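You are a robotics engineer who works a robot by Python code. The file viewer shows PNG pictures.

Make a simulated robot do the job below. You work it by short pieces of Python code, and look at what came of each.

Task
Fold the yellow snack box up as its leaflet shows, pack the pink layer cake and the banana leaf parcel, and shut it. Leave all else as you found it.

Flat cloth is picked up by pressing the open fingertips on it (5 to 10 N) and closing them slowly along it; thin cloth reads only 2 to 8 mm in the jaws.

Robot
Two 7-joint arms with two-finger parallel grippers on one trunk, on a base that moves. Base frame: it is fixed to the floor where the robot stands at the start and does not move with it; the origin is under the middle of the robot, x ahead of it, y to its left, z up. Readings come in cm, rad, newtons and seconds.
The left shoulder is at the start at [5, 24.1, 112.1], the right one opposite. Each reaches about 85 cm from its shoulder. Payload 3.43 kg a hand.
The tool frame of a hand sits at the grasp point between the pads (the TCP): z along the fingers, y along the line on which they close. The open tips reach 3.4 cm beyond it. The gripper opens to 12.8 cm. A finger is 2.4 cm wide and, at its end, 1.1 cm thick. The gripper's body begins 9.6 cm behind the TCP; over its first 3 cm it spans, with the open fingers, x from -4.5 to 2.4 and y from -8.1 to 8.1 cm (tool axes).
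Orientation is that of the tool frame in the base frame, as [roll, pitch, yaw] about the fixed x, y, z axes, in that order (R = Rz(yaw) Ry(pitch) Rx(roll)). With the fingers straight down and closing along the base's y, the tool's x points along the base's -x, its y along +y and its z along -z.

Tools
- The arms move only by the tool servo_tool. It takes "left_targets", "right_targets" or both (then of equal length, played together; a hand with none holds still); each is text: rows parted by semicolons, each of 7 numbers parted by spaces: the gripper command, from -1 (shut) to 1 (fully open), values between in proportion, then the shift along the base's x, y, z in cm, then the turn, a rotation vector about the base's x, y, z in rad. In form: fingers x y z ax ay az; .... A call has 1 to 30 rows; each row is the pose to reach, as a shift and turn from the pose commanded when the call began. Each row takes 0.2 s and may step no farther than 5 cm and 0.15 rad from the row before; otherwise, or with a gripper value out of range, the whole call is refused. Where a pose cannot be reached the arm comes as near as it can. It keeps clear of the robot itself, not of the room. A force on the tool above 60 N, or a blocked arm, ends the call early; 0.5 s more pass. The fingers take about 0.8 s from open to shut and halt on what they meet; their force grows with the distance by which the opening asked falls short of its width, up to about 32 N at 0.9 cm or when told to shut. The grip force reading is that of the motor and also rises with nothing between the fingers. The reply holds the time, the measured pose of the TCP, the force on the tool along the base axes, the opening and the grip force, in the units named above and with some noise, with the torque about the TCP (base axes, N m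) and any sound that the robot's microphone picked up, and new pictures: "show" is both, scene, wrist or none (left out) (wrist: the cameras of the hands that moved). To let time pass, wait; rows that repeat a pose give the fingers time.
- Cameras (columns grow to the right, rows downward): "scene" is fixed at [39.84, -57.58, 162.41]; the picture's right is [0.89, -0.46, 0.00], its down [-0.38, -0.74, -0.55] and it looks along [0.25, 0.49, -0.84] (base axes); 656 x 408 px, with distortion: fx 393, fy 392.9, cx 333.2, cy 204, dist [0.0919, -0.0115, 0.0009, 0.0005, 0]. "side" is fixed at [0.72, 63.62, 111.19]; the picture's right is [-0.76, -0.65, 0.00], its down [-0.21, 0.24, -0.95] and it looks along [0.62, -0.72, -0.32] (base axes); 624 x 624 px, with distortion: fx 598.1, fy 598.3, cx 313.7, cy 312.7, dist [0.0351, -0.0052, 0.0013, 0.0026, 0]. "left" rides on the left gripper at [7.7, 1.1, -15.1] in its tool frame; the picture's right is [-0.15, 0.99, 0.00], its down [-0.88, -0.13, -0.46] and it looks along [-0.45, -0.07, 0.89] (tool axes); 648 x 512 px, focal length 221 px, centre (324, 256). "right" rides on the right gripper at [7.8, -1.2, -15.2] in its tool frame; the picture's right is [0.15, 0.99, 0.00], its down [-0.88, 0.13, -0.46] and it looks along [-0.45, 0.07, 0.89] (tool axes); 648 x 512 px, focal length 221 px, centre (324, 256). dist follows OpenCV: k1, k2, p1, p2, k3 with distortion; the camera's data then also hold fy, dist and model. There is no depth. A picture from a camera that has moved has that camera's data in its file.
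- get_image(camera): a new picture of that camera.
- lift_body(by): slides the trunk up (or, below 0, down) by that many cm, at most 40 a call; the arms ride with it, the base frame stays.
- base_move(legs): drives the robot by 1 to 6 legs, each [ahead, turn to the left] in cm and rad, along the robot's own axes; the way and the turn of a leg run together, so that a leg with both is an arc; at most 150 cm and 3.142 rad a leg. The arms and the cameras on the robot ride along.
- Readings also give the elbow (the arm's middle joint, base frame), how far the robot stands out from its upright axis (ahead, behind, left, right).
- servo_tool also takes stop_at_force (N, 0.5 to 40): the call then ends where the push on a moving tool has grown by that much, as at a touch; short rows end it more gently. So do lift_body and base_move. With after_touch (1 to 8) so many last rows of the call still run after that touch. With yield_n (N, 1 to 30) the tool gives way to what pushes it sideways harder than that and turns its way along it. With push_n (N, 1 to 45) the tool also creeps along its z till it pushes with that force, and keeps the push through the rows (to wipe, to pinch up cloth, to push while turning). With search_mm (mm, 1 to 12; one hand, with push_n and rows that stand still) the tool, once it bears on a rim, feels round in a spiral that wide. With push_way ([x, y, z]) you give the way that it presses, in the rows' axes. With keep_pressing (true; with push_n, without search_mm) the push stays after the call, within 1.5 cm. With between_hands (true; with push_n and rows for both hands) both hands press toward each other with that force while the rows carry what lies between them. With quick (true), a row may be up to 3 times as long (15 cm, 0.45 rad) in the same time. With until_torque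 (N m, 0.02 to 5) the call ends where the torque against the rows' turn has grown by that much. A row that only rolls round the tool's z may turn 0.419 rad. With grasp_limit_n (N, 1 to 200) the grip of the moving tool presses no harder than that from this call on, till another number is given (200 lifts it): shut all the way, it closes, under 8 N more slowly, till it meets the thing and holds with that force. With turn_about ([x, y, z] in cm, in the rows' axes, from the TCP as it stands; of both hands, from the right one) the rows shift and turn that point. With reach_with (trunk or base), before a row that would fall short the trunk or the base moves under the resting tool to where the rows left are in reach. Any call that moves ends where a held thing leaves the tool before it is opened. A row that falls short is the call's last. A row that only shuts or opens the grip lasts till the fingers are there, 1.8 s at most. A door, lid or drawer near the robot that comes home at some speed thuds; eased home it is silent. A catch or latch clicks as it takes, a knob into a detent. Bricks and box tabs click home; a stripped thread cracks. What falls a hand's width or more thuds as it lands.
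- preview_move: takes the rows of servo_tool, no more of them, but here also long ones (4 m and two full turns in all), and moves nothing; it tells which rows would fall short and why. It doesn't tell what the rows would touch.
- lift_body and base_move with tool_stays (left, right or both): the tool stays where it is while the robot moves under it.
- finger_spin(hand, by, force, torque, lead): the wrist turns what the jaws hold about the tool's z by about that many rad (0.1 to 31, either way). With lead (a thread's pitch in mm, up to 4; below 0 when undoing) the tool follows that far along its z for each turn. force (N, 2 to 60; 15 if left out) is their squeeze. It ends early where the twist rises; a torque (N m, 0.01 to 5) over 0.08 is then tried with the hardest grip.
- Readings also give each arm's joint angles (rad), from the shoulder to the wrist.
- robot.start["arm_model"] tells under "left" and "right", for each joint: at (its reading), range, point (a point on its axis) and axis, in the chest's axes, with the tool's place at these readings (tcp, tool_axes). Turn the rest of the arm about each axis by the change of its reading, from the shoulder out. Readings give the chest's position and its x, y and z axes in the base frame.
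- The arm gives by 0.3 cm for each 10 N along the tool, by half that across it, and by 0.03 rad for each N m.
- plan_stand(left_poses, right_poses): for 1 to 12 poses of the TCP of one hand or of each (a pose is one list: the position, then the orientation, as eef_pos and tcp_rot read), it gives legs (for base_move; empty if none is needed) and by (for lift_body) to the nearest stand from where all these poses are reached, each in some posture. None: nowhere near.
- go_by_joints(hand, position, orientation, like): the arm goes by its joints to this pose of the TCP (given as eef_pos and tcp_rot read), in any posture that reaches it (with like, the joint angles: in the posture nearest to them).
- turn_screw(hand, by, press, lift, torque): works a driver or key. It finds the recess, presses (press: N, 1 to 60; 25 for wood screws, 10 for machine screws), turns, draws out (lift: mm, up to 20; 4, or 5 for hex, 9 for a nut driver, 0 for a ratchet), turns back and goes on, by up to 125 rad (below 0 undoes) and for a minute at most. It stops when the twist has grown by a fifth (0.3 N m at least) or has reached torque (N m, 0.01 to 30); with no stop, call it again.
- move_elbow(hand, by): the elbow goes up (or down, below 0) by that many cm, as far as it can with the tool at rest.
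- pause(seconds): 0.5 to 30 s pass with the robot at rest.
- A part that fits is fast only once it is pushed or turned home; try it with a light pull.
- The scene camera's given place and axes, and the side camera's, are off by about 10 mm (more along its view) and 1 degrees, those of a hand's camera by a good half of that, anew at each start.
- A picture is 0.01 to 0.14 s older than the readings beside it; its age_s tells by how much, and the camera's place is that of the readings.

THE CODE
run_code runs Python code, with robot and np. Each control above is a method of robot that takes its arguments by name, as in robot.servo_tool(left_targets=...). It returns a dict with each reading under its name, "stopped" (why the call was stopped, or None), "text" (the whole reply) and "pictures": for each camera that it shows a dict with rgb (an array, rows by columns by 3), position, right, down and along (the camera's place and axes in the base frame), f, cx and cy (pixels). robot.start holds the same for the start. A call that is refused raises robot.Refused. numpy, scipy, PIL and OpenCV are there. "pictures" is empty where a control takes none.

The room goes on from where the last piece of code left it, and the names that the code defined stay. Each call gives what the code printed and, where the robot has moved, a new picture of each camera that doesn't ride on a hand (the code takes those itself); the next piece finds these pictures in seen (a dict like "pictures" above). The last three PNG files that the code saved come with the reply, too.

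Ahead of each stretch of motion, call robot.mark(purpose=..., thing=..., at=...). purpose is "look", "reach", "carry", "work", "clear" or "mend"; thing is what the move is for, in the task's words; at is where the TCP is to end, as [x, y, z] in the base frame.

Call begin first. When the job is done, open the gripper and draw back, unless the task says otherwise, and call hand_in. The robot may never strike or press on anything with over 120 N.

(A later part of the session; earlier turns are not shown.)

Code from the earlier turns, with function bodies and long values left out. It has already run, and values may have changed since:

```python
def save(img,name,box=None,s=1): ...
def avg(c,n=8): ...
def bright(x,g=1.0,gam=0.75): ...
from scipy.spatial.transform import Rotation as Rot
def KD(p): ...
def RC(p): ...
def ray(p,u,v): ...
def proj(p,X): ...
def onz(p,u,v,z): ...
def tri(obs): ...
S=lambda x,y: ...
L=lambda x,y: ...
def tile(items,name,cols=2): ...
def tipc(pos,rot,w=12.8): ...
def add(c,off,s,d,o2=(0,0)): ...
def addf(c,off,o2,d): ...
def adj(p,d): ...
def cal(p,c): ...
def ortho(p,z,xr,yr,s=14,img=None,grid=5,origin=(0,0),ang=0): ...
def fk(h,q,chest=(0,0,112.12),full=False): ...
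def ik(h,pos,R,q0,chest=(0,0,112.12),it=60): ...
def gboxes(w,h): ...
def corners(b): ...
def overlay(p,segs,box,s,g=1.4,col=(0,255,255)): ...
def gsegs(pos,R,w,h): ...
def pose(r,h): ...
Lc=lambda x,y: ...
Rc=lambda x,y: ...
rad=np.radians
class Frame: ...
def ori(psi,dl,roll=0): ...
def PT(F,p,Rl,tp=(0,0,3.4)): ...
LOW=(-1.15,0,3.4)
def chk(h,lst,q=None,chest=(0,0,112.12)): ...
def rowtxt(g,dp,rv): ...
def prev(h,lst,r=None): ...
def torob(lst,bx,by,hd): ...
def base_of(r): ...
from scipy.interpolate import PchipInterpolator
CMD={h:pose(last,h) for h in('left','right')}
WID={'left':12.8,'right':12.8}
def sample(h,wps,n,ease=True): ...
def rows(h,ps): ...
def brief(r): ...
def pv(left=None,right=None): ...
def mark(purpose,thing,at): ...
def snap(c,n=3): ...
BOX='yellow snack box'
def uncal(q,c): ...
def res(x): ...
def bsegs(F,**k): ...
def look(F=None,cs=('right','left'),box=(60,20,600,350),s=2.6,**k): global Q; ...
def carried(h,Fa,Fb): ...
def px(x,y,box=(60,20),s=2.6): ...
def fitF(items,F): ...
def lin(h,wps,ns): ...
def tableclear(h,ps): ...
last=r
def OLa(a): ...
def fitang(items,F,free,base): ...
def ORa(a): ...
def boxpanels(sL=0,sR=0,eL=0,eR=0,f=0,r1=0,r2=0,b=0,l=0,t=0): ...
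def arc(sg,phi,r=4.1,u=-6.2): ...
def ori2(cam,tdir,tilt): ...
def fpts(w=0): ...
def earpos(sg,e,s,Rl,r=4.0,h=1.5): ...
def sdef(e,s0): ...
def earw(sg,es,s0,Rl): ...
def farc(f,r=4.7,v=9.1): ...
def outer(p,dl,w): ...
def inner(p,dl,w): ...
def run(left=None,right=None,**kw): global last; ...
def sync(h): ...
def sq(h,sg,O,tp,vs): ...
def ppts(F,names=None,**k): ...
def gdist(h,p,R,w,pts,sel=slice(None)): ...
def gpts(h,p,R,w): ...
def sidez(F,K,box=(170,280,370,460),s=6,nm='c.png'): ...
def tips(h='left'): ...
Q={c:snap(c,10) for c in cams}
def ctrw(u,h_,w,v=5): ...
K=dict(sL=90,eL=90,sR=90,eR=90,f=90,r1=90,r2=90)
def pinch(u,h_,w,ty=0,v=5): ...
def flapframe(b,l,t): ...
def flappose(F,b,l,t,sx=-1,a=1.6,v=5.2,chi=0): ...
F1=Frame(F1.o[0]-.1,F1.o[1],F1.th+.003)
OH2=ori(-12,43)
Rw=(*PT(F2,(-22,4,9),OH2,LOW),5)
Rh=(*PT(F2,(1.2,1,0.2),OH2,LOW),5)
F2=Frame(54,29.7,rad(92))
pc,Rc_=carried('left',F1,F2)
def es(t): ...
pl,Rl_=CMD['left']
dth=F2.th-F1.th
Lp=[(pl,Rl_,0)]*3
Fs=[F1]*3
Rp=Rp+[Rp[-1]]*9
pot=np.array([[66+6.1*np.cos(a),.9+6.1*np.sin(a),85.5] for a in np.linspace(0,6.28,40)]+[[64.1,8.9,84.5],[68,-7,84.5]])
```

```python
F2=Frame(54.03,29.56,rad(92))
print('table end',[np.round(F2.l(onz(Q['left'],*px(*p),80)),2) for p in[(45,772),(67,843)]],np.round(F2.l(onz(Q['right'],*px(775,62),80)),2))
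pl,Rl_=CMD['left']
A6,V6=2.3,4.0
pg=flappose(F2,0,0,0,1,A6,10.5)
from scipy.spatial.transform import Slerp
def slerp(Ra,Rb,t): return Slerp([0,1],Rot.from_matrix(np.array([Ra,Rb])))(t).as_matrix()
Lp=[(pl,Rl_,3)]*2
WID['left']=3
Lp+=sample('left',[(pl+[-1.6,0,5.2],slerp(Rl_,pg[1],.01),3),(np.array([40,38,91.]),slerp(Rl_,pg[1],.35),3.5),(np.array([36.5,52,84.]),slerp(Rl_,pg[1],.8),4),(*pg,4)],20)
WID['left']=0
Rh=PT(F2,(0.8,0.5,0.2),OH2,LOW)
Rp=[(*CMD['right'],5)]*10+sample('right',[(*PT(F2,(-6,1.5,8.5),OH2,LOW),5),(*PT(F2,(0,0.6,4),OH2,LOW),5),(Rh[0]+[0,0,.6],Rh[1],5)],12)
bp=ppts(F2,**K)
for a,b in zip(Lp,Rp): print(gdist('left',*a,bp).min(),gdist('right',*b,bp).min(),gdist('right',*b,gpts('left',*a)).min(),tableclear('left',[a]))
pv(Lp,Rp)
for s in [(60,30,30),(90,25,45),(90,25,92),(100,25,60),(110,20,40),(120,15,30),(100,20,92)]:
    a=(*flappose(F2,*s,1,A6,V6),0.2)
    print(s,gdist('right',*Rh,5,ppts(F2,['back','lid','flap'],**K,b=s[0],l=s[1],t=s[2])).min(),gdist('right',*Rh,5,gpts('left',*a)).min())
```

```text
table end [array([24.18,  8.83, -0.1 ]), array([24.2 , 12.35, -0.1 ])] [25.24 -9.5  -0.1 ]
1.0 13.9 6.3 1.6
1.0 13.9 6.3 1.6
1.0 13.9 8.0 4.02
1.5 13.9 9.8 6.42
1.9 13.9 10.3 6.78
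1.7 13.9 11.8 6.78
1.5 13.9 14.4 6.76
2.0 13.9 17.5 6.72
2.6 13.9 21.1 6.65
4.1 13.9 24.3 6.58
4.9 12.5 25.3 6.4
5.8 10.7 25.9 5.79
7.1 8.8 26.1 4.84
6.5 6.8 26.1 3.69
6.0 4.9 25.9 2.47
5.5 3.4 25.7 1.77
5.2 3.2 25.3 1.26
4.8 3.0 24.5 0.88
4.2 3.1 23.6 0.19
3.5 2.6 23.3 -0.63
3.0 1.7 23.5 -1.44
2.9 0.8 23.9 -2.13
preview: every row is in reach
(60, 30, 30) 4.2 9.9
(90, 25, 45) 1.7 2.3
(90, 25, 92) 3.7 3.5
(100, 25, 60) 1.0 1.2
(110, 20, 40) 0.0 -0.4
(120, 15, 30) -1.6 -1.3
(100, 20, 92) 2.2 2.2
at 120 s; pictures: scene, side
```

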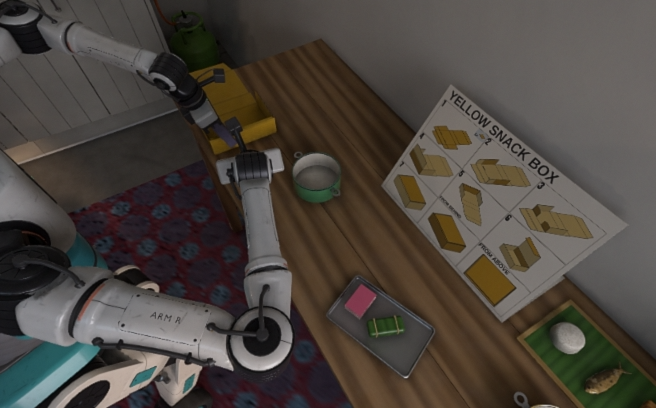

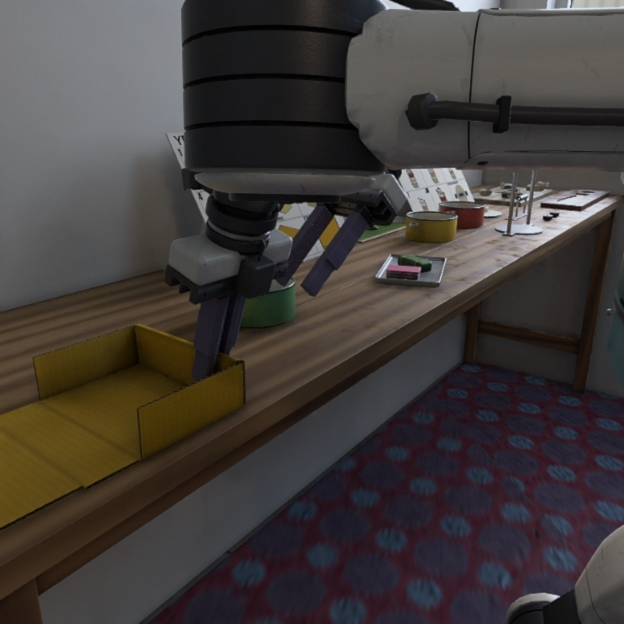

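```python
def tclear(h,ps):
    m=99
    for p,R,w in ps:
        pts=gpts(h,p,R,w); d=np.stack([pts[:,2]-80,(44.85-.077*pts[:,1])-pts[:,0],pts[:,1]-(54.1+.06*(pts[:,0]-41))],1)
        m=min(m,(np.linalg.norm(np.maximum(d,0),axis=1)+np.minimum(d.max(1),0)).min())
    return round(m,2)
Lp=[(pl,Rl_,3)]*2
WID['left']=3
Lp+=sample('left',[(pl+[-1.6,0,5.4],slerp(Rl_,pg[1],.01),3),(np.array([39,39,91.]),slerp(Rl_,pg[1],.35),3.5),(np.array([34.5,54.5,84.]),slerp(Rl_,pg[1],.8),4),(*pg,4)],20)
WID['left']=0
Rh=PT(F2,(1.1,0.5,0.2),OH2,LOW)
Rp=[(*CMD['right'],5)]*10+sample('right',[(*PT(F2,(-6,1.5,8.5),OH2,LOW),5),(*PT(F2,(0.3,0.6,4),OH2,LOW),5),(Rh[0]+[0,0,.6],Rh[1],5)],12)
print([tclear('left',[a]) for a in Lp], min(gdist('left',*a,bp).min() for a in Lp))
if pv(Lp,Rp) and tclear('left',Lp[3:])>1.5:
    mark('reach',BOX,pg[0])
    run(Lp,Rp,grasp_limit_n=200)
    look(F2,**K)
```

```text
[np.float64(1.6), np.float64(1.6), np.float64(4.05), np.float64(6.53), np.float64(6.95), np.float64(6.9), np.float64(6.83), np.float64(6.75), np.float64(6.73), np.float64(6.86), np.float64(6.88), np.float64(6.55), np.float64(5.96), np.float64(5.27), np.float64(4.48), np.float64(3.82), np.float64(3.59), np.float64(3.12), np.float64(2.01), np.float64(0.95), np.float64(0.95), np.float64(0.98)] 1.0
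preview: every row is in reach
at 120 s; pictures: scene, side
```

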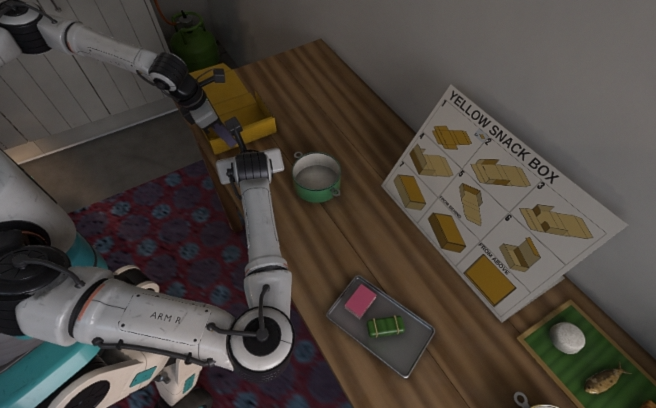

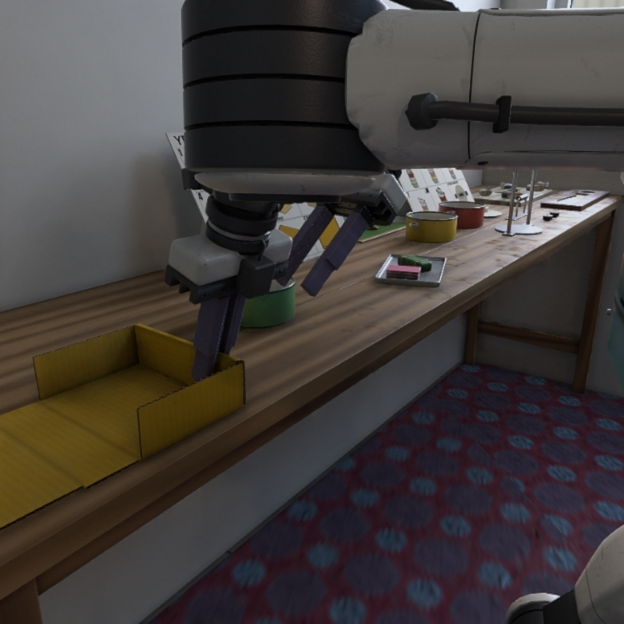

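```python
print(F2.w([24.2,12.35,0]),F2.w([25.24,-9.5,0]))
def tclear(h,ps):
    m=99
    for p,R,w in ps:
        pts=gpts(h,p,R,w); d=np.stack([pts[:,2]-80,(44.85-.077*pts[:,1])-pts[:,0],pts[:,1]-(53.33+.08*(pts[:,0]-41))],1)
        m=min(m,(np.linalg.norm(np.maximum(d,0),axis=1)+np.minimum(d.max(1),0)).min())
    return round(float(m),2)
print(tclear('left',Lp[3:]))
if tclear('left',Lp[3:])>1.5:
    mark('reach',BOX,pg[0])
    run(Lp,Rp,grasp_limit_n=200)
    look(F2,**K)
```

```text
[40.843 53.314 80.1  ] [62.643 55.116 80.1  ]
1.66
left off by [-0.08 -0.14 -0.08] 0.005 q [0.141, 0.897, -0.522, 1.401, 0.415, 0.422, -1.107]
right off by [-0.09 -0.18 -0.26] 0.022 q [1.203, 0.372, -1.384, 1.384, -1.909, 0.75, 0.003]
time: 126.3
left_eef_pos: [39.11, 56.12, 80.02]
left_tcp_rot: [1.569, -0.005, 1.606]
left_wrist_force: [-0.6, 0.9, -0.4]
left_moment: [-0.03, 0.0, 0.0]
left_gripper_width: 3.97
left_gripper_force: 0.0
right_eef_pos: [53.11, 28.79, 83.8]
right_tcp_rot: [-3.132, -0.8, 1.396]
right_wrist_force: [-1.0, -0.1, -0.1]
right_moment: [-0.02, -0.03, 0.01]
right_gripper_width: 5.1
right_gripper_force: 0.0
left joints allow a turn about the tool's z of: [2.967, -4.538]
right joints allow a turn about the tool's z of: [3.665, -3.142]
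at 126 s; pictures: scene, side, a.png, b.png
```

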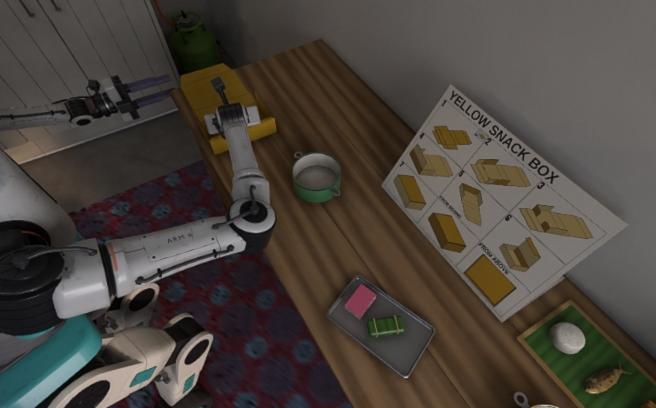

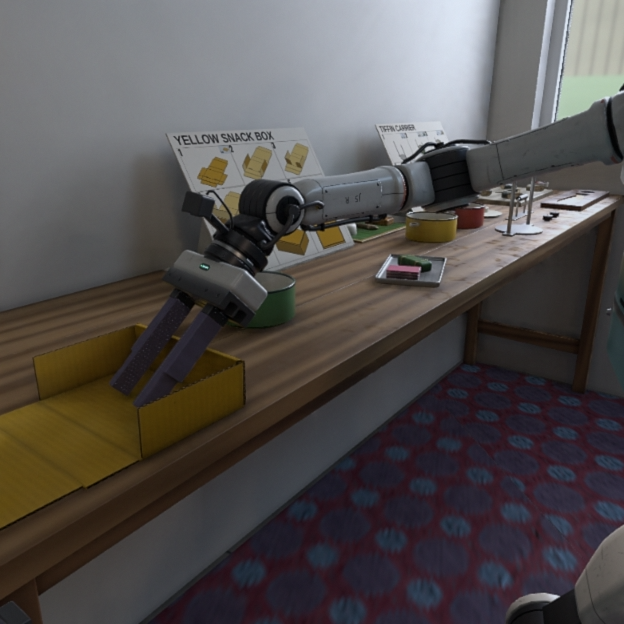

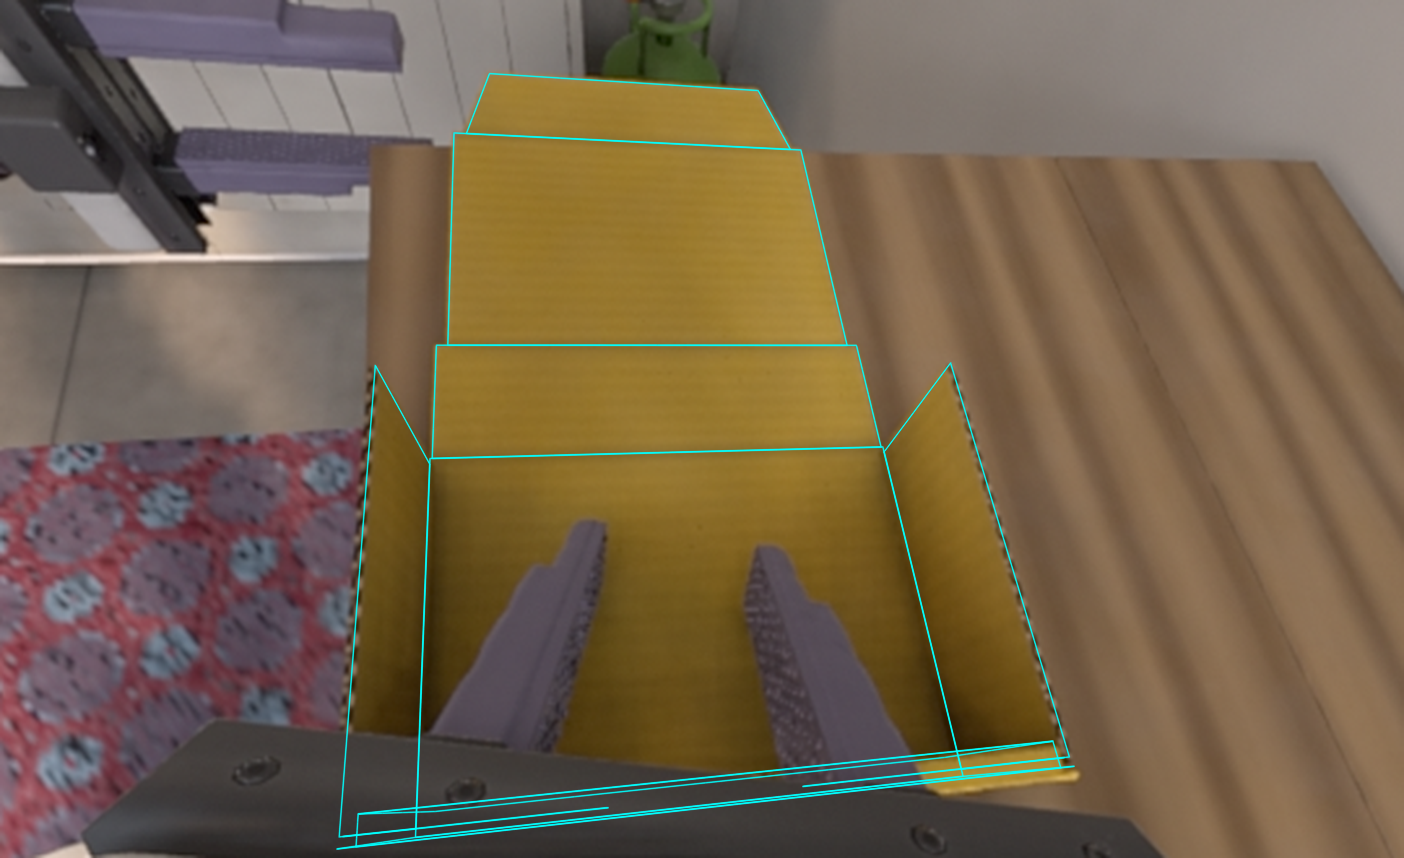

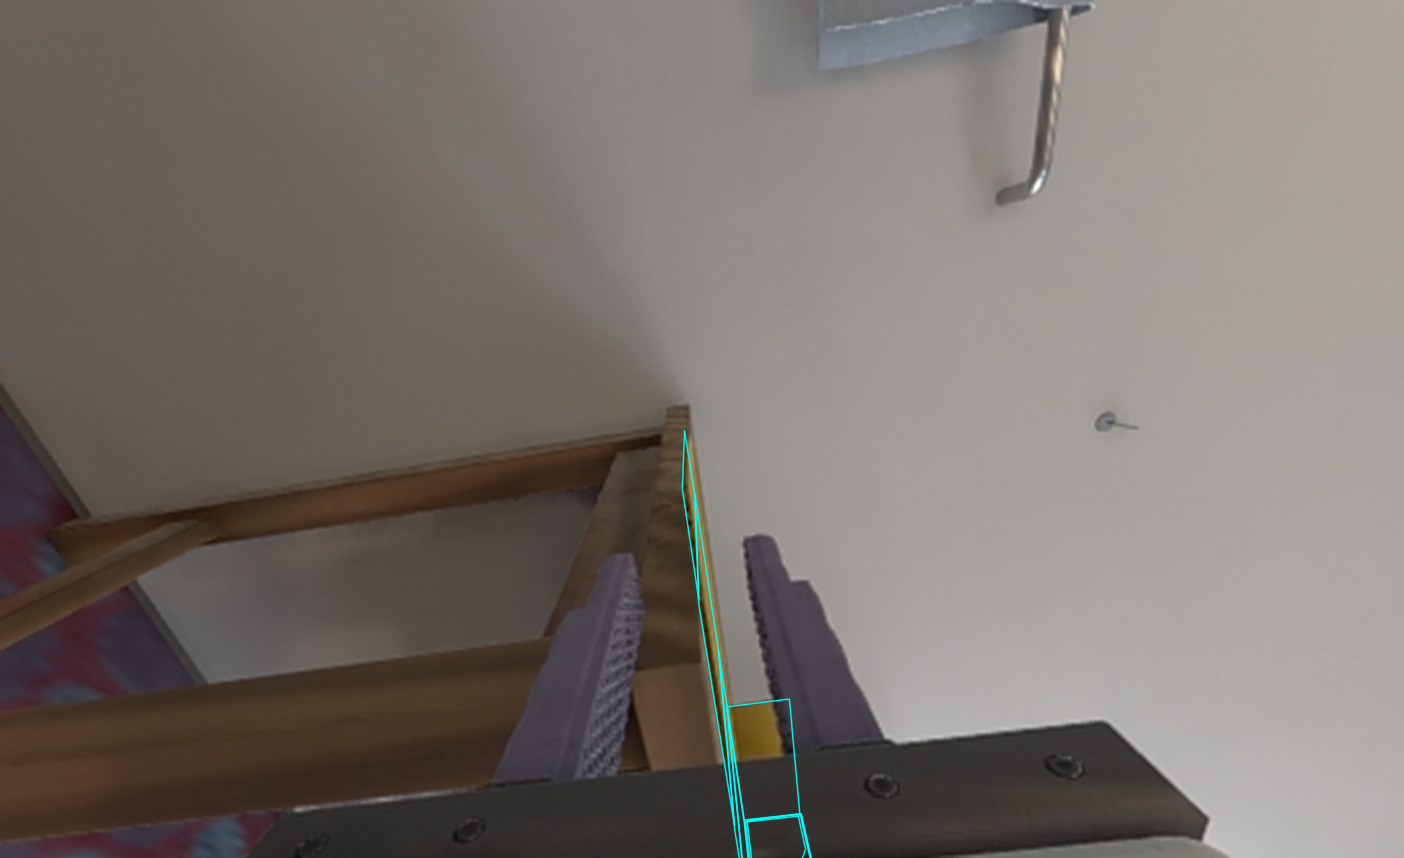

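```python
seq=[(0,0,0),(15,20,5),(45,30,20),(90,20,55),(90,20,92),(70,12,70),(52,8,50),(80,25,75),(88,50,95),(88,70,98),(85,83,95)]
pv(left=[(*flappose(F2,*s,1,A6,V6),0) for s in seq])
p,R=CMD['left']
ps=[(p+[-3,0,0],R@Rot.from_euler('z',-a).as_matrix(),3) for a in(1,2,3.14)]
pv(left=ps+[(*flappose(F2,*s,-1,1.6,5.2),0) for s in seq])
```

```text
preview: every row is in reach
preview: every row is in reach
at 126 s; pictures: scene, side
```

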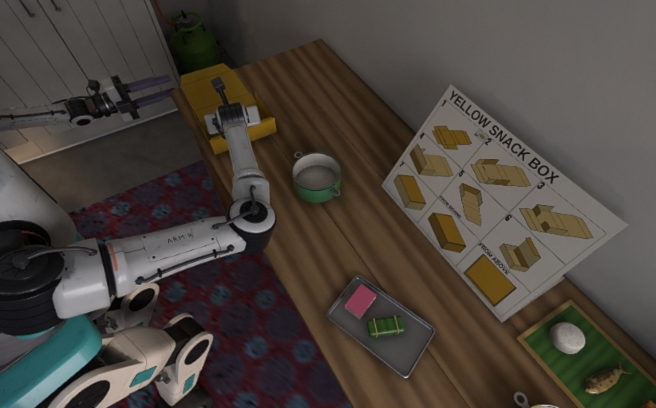

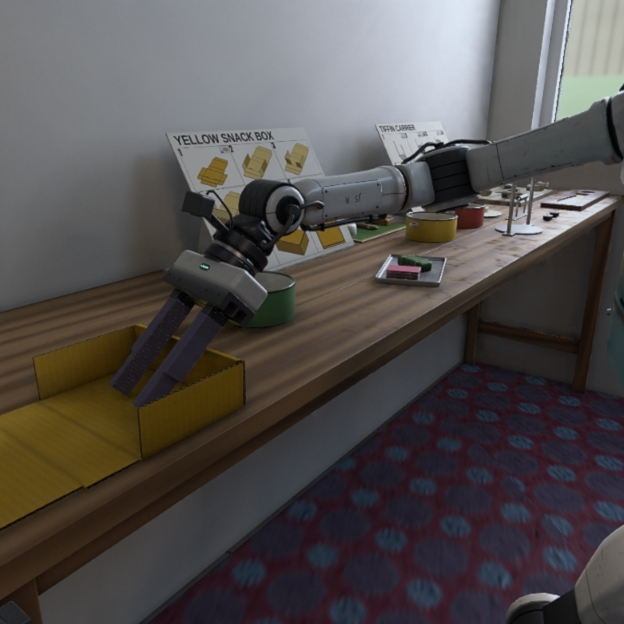

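```python
A6,V6=1.7,4.6
mark('work',BOX,Rh[0])
run(right=[(Rh[0],Rh[1],5)]*4,push_n=15,push_way=[0,0,-1],keep_pressing=True)
g=flappose(F2,0,0,0,1,A6,V6); g=(g[0]+[0,0.05,0.08],g[1])
print(tclear('left',[(*g,4)]))
mark('reach',BOX,g[0])
run(left=sample('left',[(*g,1.8)],4)+[(*g,0)]*3)
look(F2,**K)
```

```text
right off by [ 0.07  0.03 -0.03] 0.013 q [1.185, 0.372, -1.382, 1.375, -1.922, 0.714, -0.01]
time: 127.2
left_eef_pos: [38.96, 56.19, 79.96]
left_tcp_rot: [1.568, -0.001, 1.607]
left_wrist_force: [-0.2, -0.1, 0.1]
left_mean force: [0.08, 0.08, -0.33]
left_moment: [-0.01, 0.0, 0.0]
left_gripper_width: 3.97
left_gripper_force: 0.1
right_eef_pos: [53.27, 29.0, 83.43]
right_tcp_rot: [-3.139, -0.829, 1.404]
right_wrist_force: [0.1, 0.6, 15.4]
right_mean force: [-0.17, -0.47, 15.6]
right_still pressing with: 15
right_moment: [0.28, -0.1, 0.0]
right_gripper_width: 5.1
right_gripper_force: 0.1
right joints allow a turn about the tool's z of: [3.665, -3.142]
0.9
left off by [-0.19 -0.04  0.07] 0.005 q [0.347, 0.794, -0.637, 1.267, 0.347, 0.372, -1.058]
time: 129.5
left_eef_pos: [44.92, 55.87, 80.25]
left_tcp_rot: [1.572, -0.005, 1.606]
left_wrist_force: [1.8, 1.1, -0.1]
left_mean force: [1.62, 0.78, -0.14]
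left_moment: [-0.01, 0.05, 0.05]
left_gripper_width: 0.2
left_gripper_force: 31.6
right_eef_pos: [53.28, 28.97, 83.43]
right_tcp_rot: [-3.139, -0.829, 1.404]
right_wrist_force: [-0.4, 0.4, 15.3]
right_mean force: [0.15, 0.01, 16.08]
right_still pressing with: 15
right_moment: [0.27, -0.09, 0.02]
right_gripper_width: 5.1
right_gripper_force: 0.0
left joints allow a turn about the tool's z of: [2.793, -4.538]
at 130 s; pictures: scene, side, a.png, b.png
```

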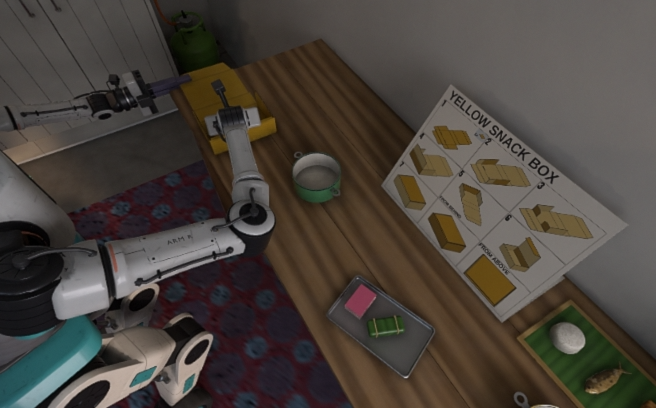

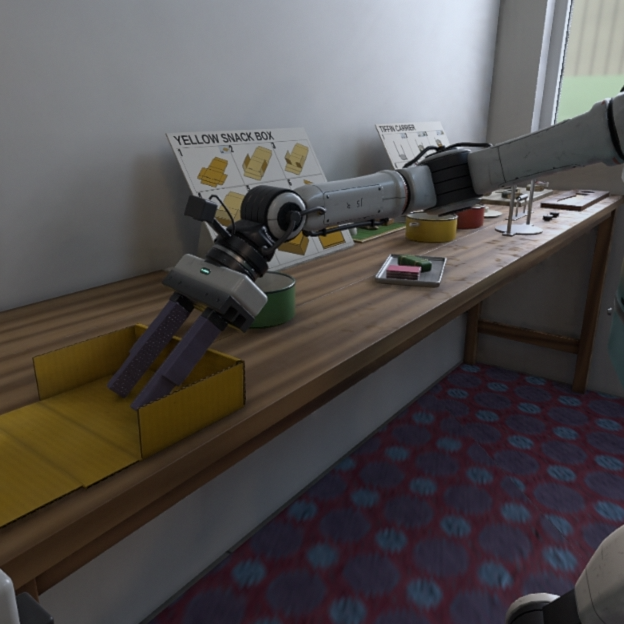

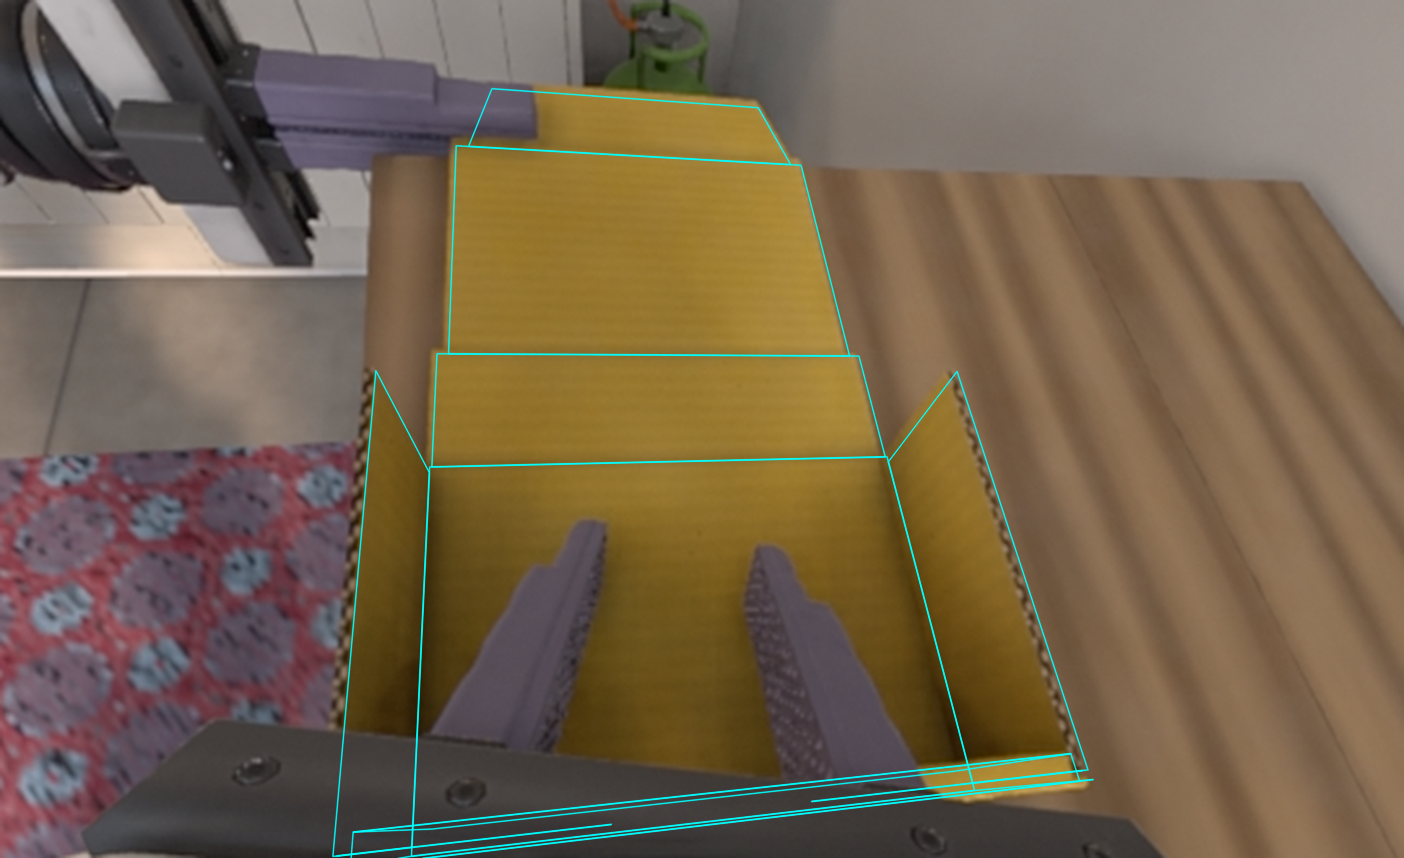

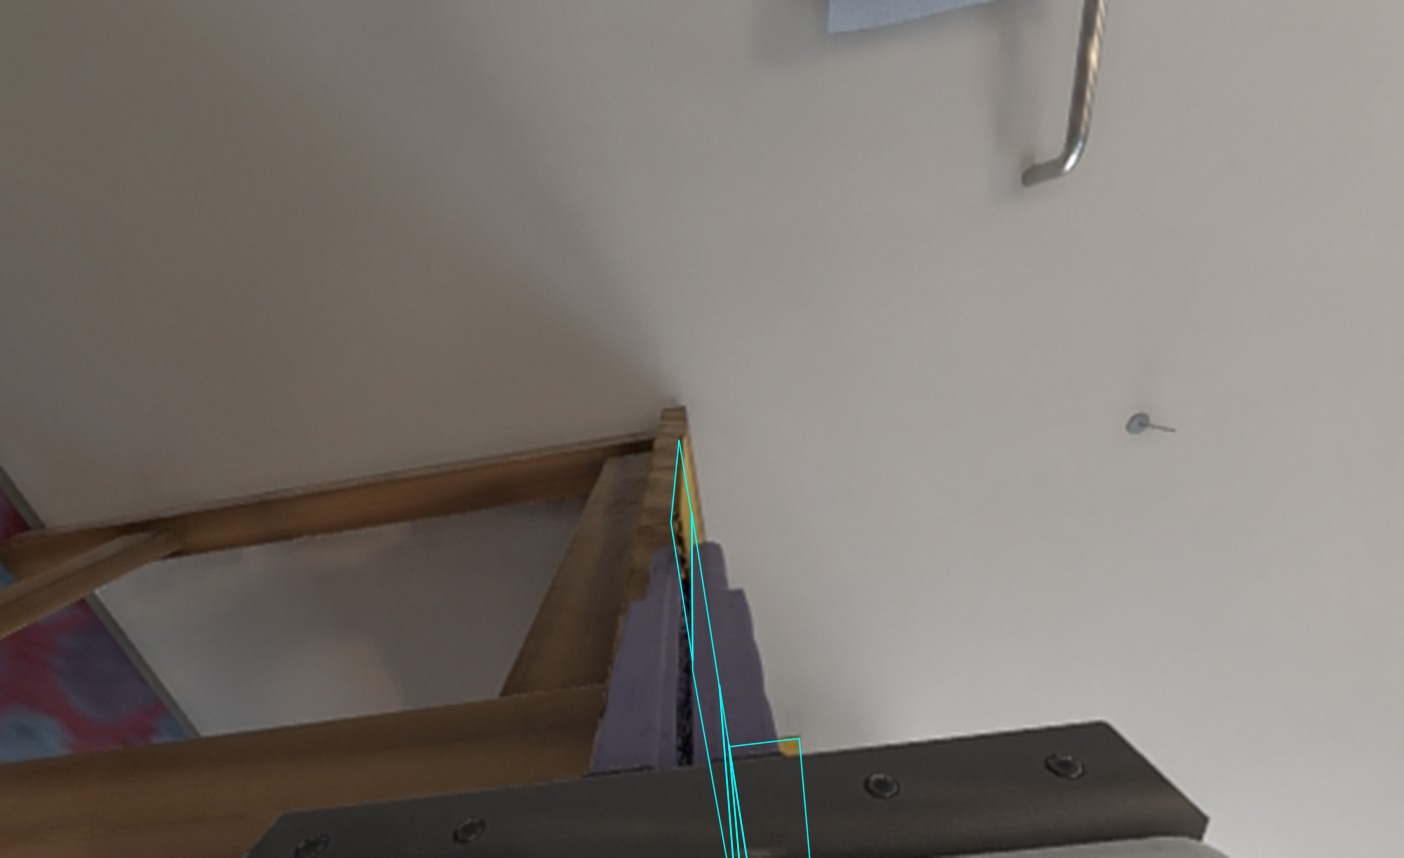

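```python
def fpath(F,keys,n,ease=True,off=(0,0.05,0.05)):
    keys=np.array(keys,float); d=[]
    for a,b in zip(keys[:-1],keys[1:]):
        pa,pb=flappose(F,*a,1,A6,V6),flappose(F,*b,1,A6,V6); d.append(max(np.linalg.norm(pa[0]-pb[0])/3,abs(rad(a.sum()-b.sum()))/.15,1e-3))
    s=np.r_[0,np.cumsum(d)]; t=np.arange(1,n+1)/n
    if ease: t=es(t)
    A=PchipInterpolator(s,keys)(t*s[-1]); out=[]
    for a in A:
        p,R=flappose(F,*a,1,A6,V6); out.append((p+off,R,0))
    return out,A
Lp,A=fpath(F2,[(0,0,0),(12,20,4),(35,28,18),(58,28,38)],20)
print([tclear('left',[a]) for a in Lp[:5]])
if pv(Lp):
    mark('work',BOX,Lp[-1][0]); run(Lp)
    K6=dict(K,b=58,l=28,t=38); look(F2,**K6); sidez(F2,K6,(0,180,400,520),3)
```

```text
[0.94, 1.21, 2.04, 3.29, 4.68]
preview: every row is in reach
left off by [-0.16 -0.15  0.06] 0.003 q [0.609, 0.977, -0.897, 2.119, -0.354, -0.559, -2.337]
time: 134.4
left_eef_pos: [45.54, 38.77, 98.87]
left_tcp_rot: [-1.574, -0.979, -1.535]
left_wrist_force: [-2.1, 0.0, 0.1]
left_moment: [-0.13, -0.03, 0.0]
left_gripper_width: 0.2
left_gripper_force: 32.3
right_eef_pos: [53.28, 28.97, 83.43]
right_tcp_rot: [-3.139, -0.829, 1.404]
right_wrist_force: [0.5, 0.5, 15.4]
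right_still pressing with: 15
right_moment: [0.26, -0.09, -0.02]
right_gripper_width: 5.1
right_gripper_force: 0.1
left joints allow a turn about the tool's z of: [1.571, -3.84]
at 134 s; pictures: scene, side, a.png, b.png, c.png
```

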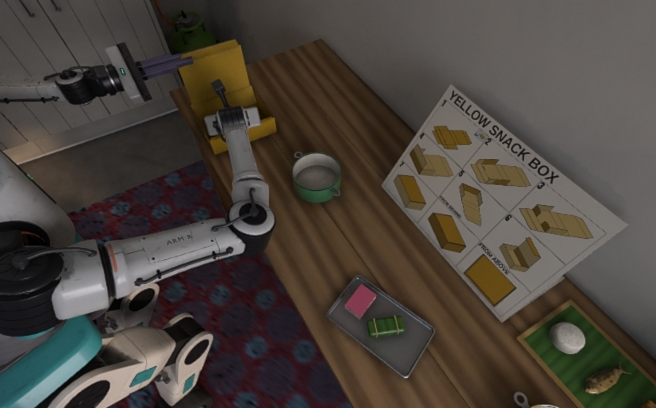

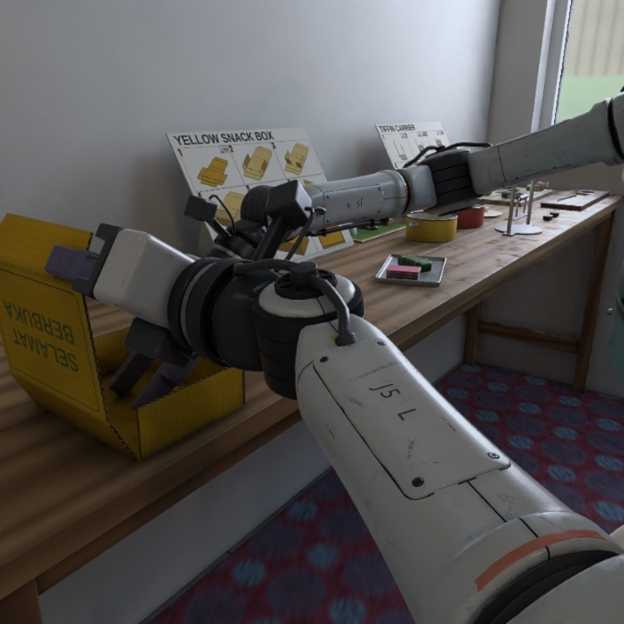

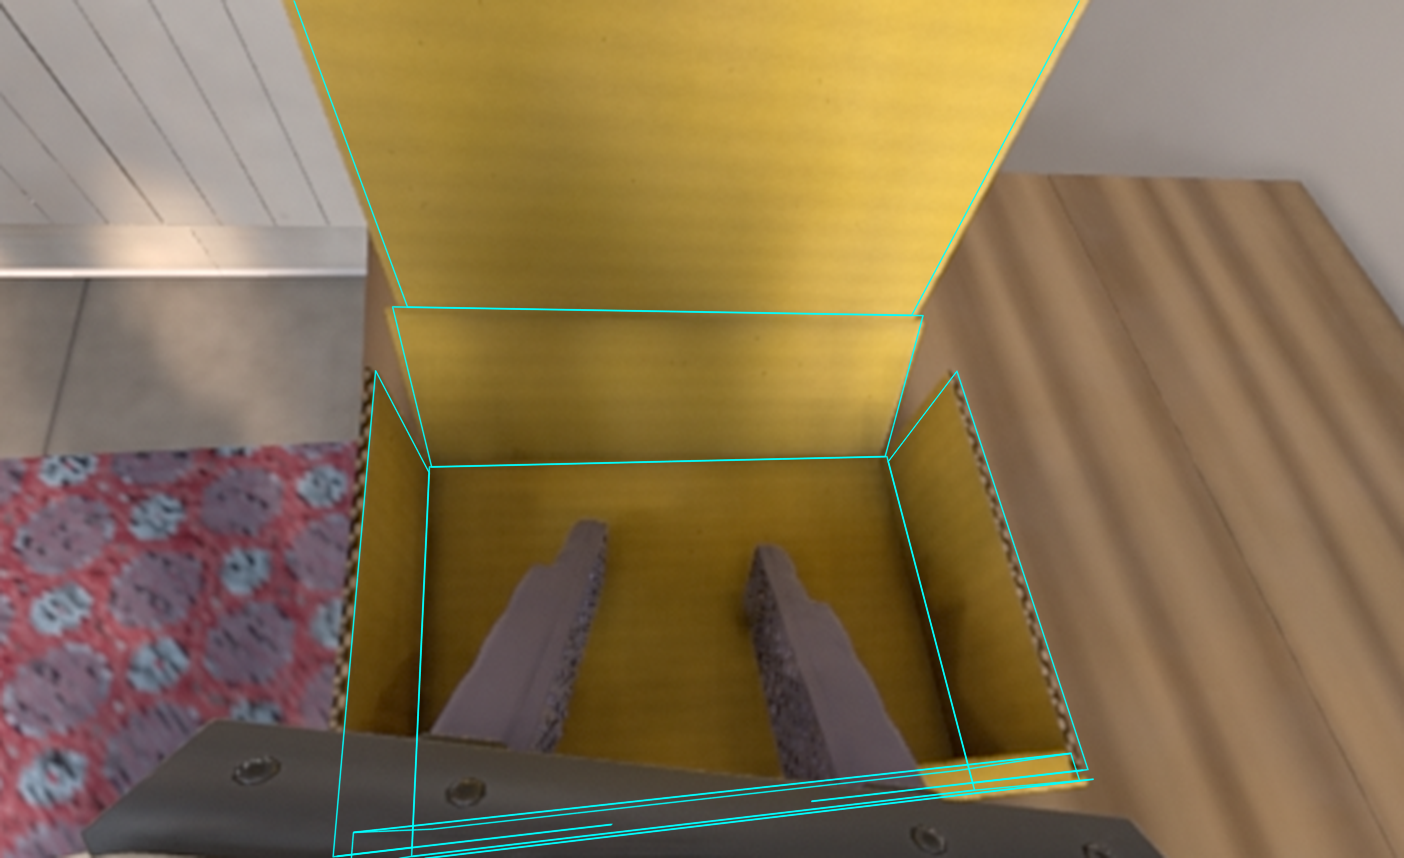

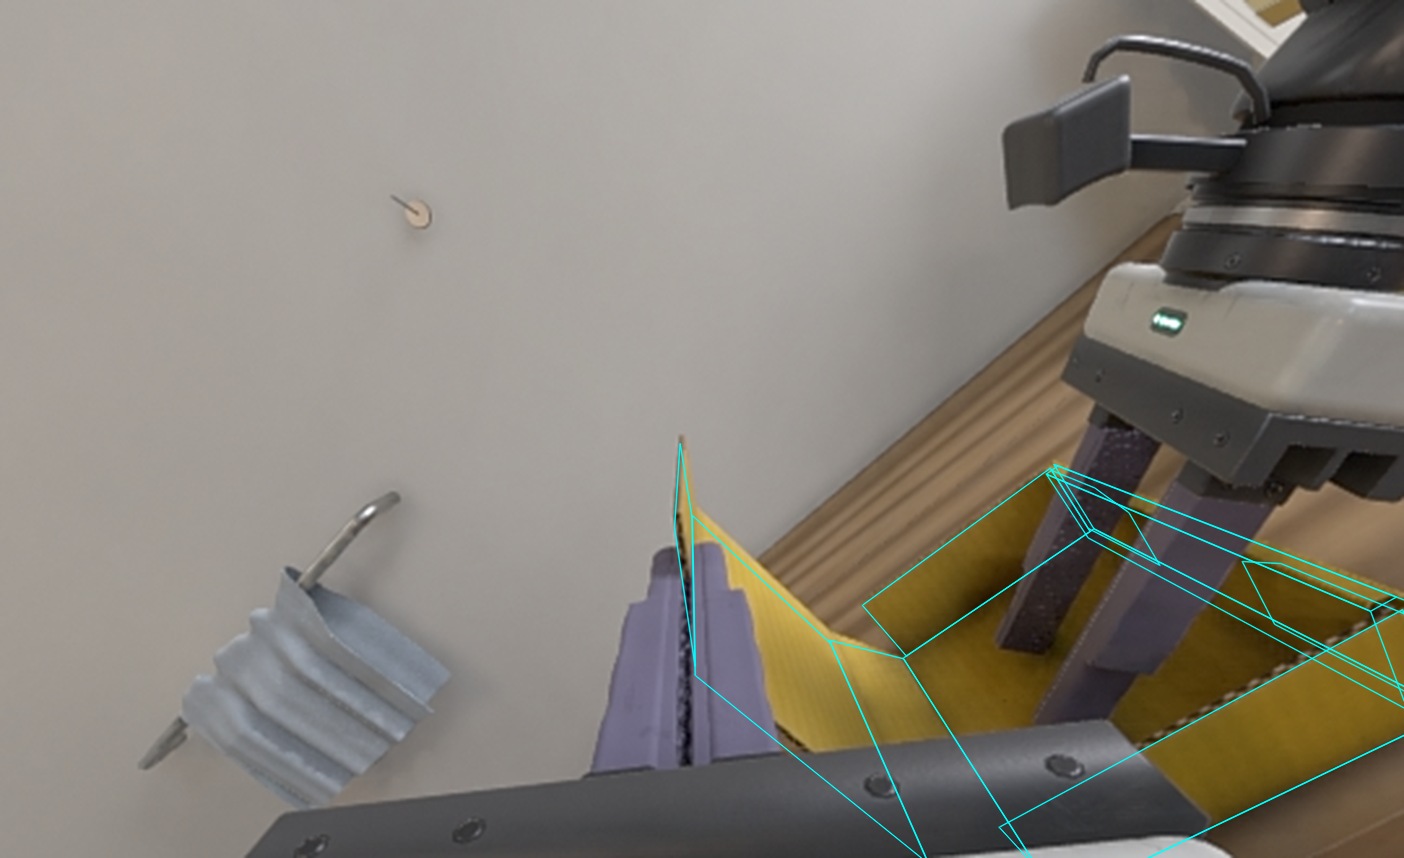

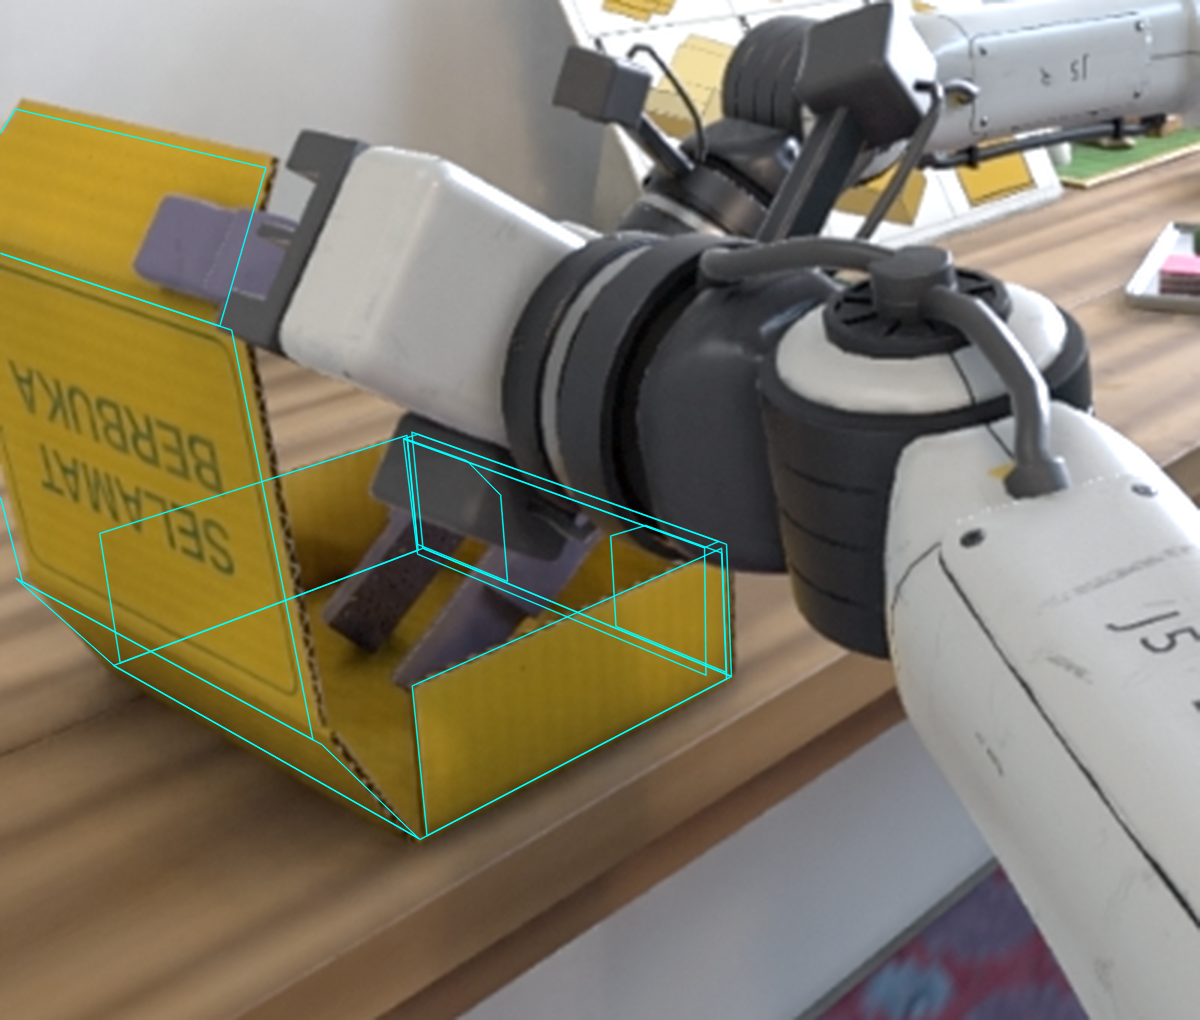

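```python
seq=[(75,24,60),(90,20,92),(70,15,70),(55,12,50),(80,25,75),(88,50,95),(88,70,98),(85,83,95)]
pv(left=[(*flappose(F2,*s,1,A6,V6),0) for s in seq])
Lp,A=fpath(F2,[(58,28,38),(76,24,66),(90,20,92)],12)
pv(Lp)
pr,Rr=pose(last,'right')
for a,s in zip(Lp,A): print(s.round(),gdist('right',pr,Rr,5,ppts(F2,['back','lid','flap'],**K,b=s[0],l=s[1],t=s[2])).min(),gdist('right',pr,Rr,5,gpts('left',*a)).min())
print(last['chest position'])
```

```text
preview: left hand would fall short: row 6, 7, 8 (row 6: joint 3, 7 at its end (1 is at the shoulder); short by 1.2 cm and 0.157 rad; another posture of the arm reaches the last pose; with reach_with the robot looks for a place from which the rows are in reach)
preview: every row is in reach
[60. 28. 41.] 3.9 10.4
[62. 27. 44.] 3.9 9.9
[65. 27. 48.] 3.9 9.4
[68. 26. 53.] 3.9 8.5
[71. 25. 58.] 3.9 7.7
[75. 24. 64.] 3.8 7.0
[78. 23. 70.] 3.7 6.2
[81. 23. 75.] 3.7 5.3
[84. 22. 80.] 3.6 4.7
[86. 21. 85.] 3.5 4.3
[89. 20. 89.] 3.5 4.1
[90. 20. 92.] 3.4 4.0
[-0.12, 0.01, 111.76]
at 134 s; pictures: scene, side
```

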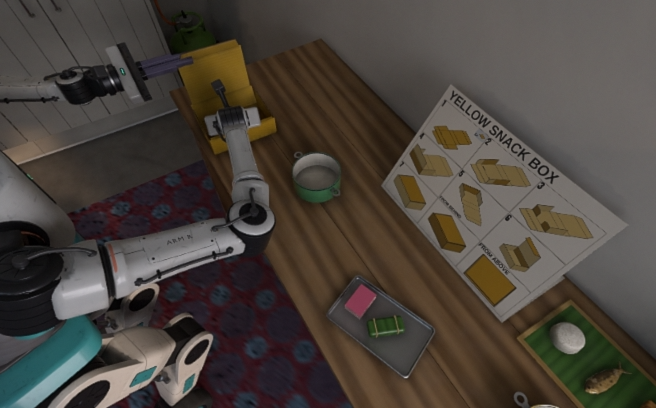

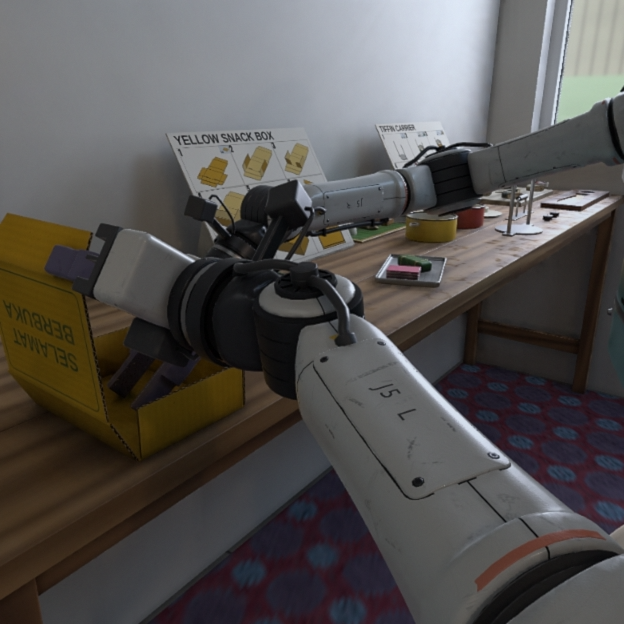

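```python
Lp,A=fpath(F2,[(58,28,38),(77,24,66),(93,20,93)],13)
if pv(Lp):
    mark('work',BOX,Lp[-1][0]); run(Lp)
    K6=dict(K,b=93,l=20,t=93); look(F2,**K6); save(overlay(Q['right'],[],(160,100,500,260),4,1.3),'c.png')
```

```text
preview: every row is in reach
left off by [-0.11  0.17 -0.07] 0.006 q [1.669, 0.665, -2.265, 2.173, -0.534, -1.253, -3.005]
time: 137.5
left_eef_pos: [45.92, 29.53, 96.42]
left_tcp_rot: [-1.57, 0.456, -1.53]
left_wrist_force: [-5.2, 2.0, -3.3]
left_moment: [-0.2, -0.09, 0.16]
left_gripper_width: 0.2
left_gripper_force: 31.9
right_eef_pos: [53.28, 28.99, 83.43]
right_tcp_rot: [-3.139, -0.829, 1.404]
right_wrist_force: [1.0, 0.5, 15.3]
right_still pressing with: 15
right_moment: [0.27, -0.05, 0.03]
right_gripper_width: 5.1
right_gripper_force: 0.0
left joints allow a turn about the tool's z of: [0.175, -6.283]
at 137 s; pictures: scene, side, a.png, b.png, c.png
```

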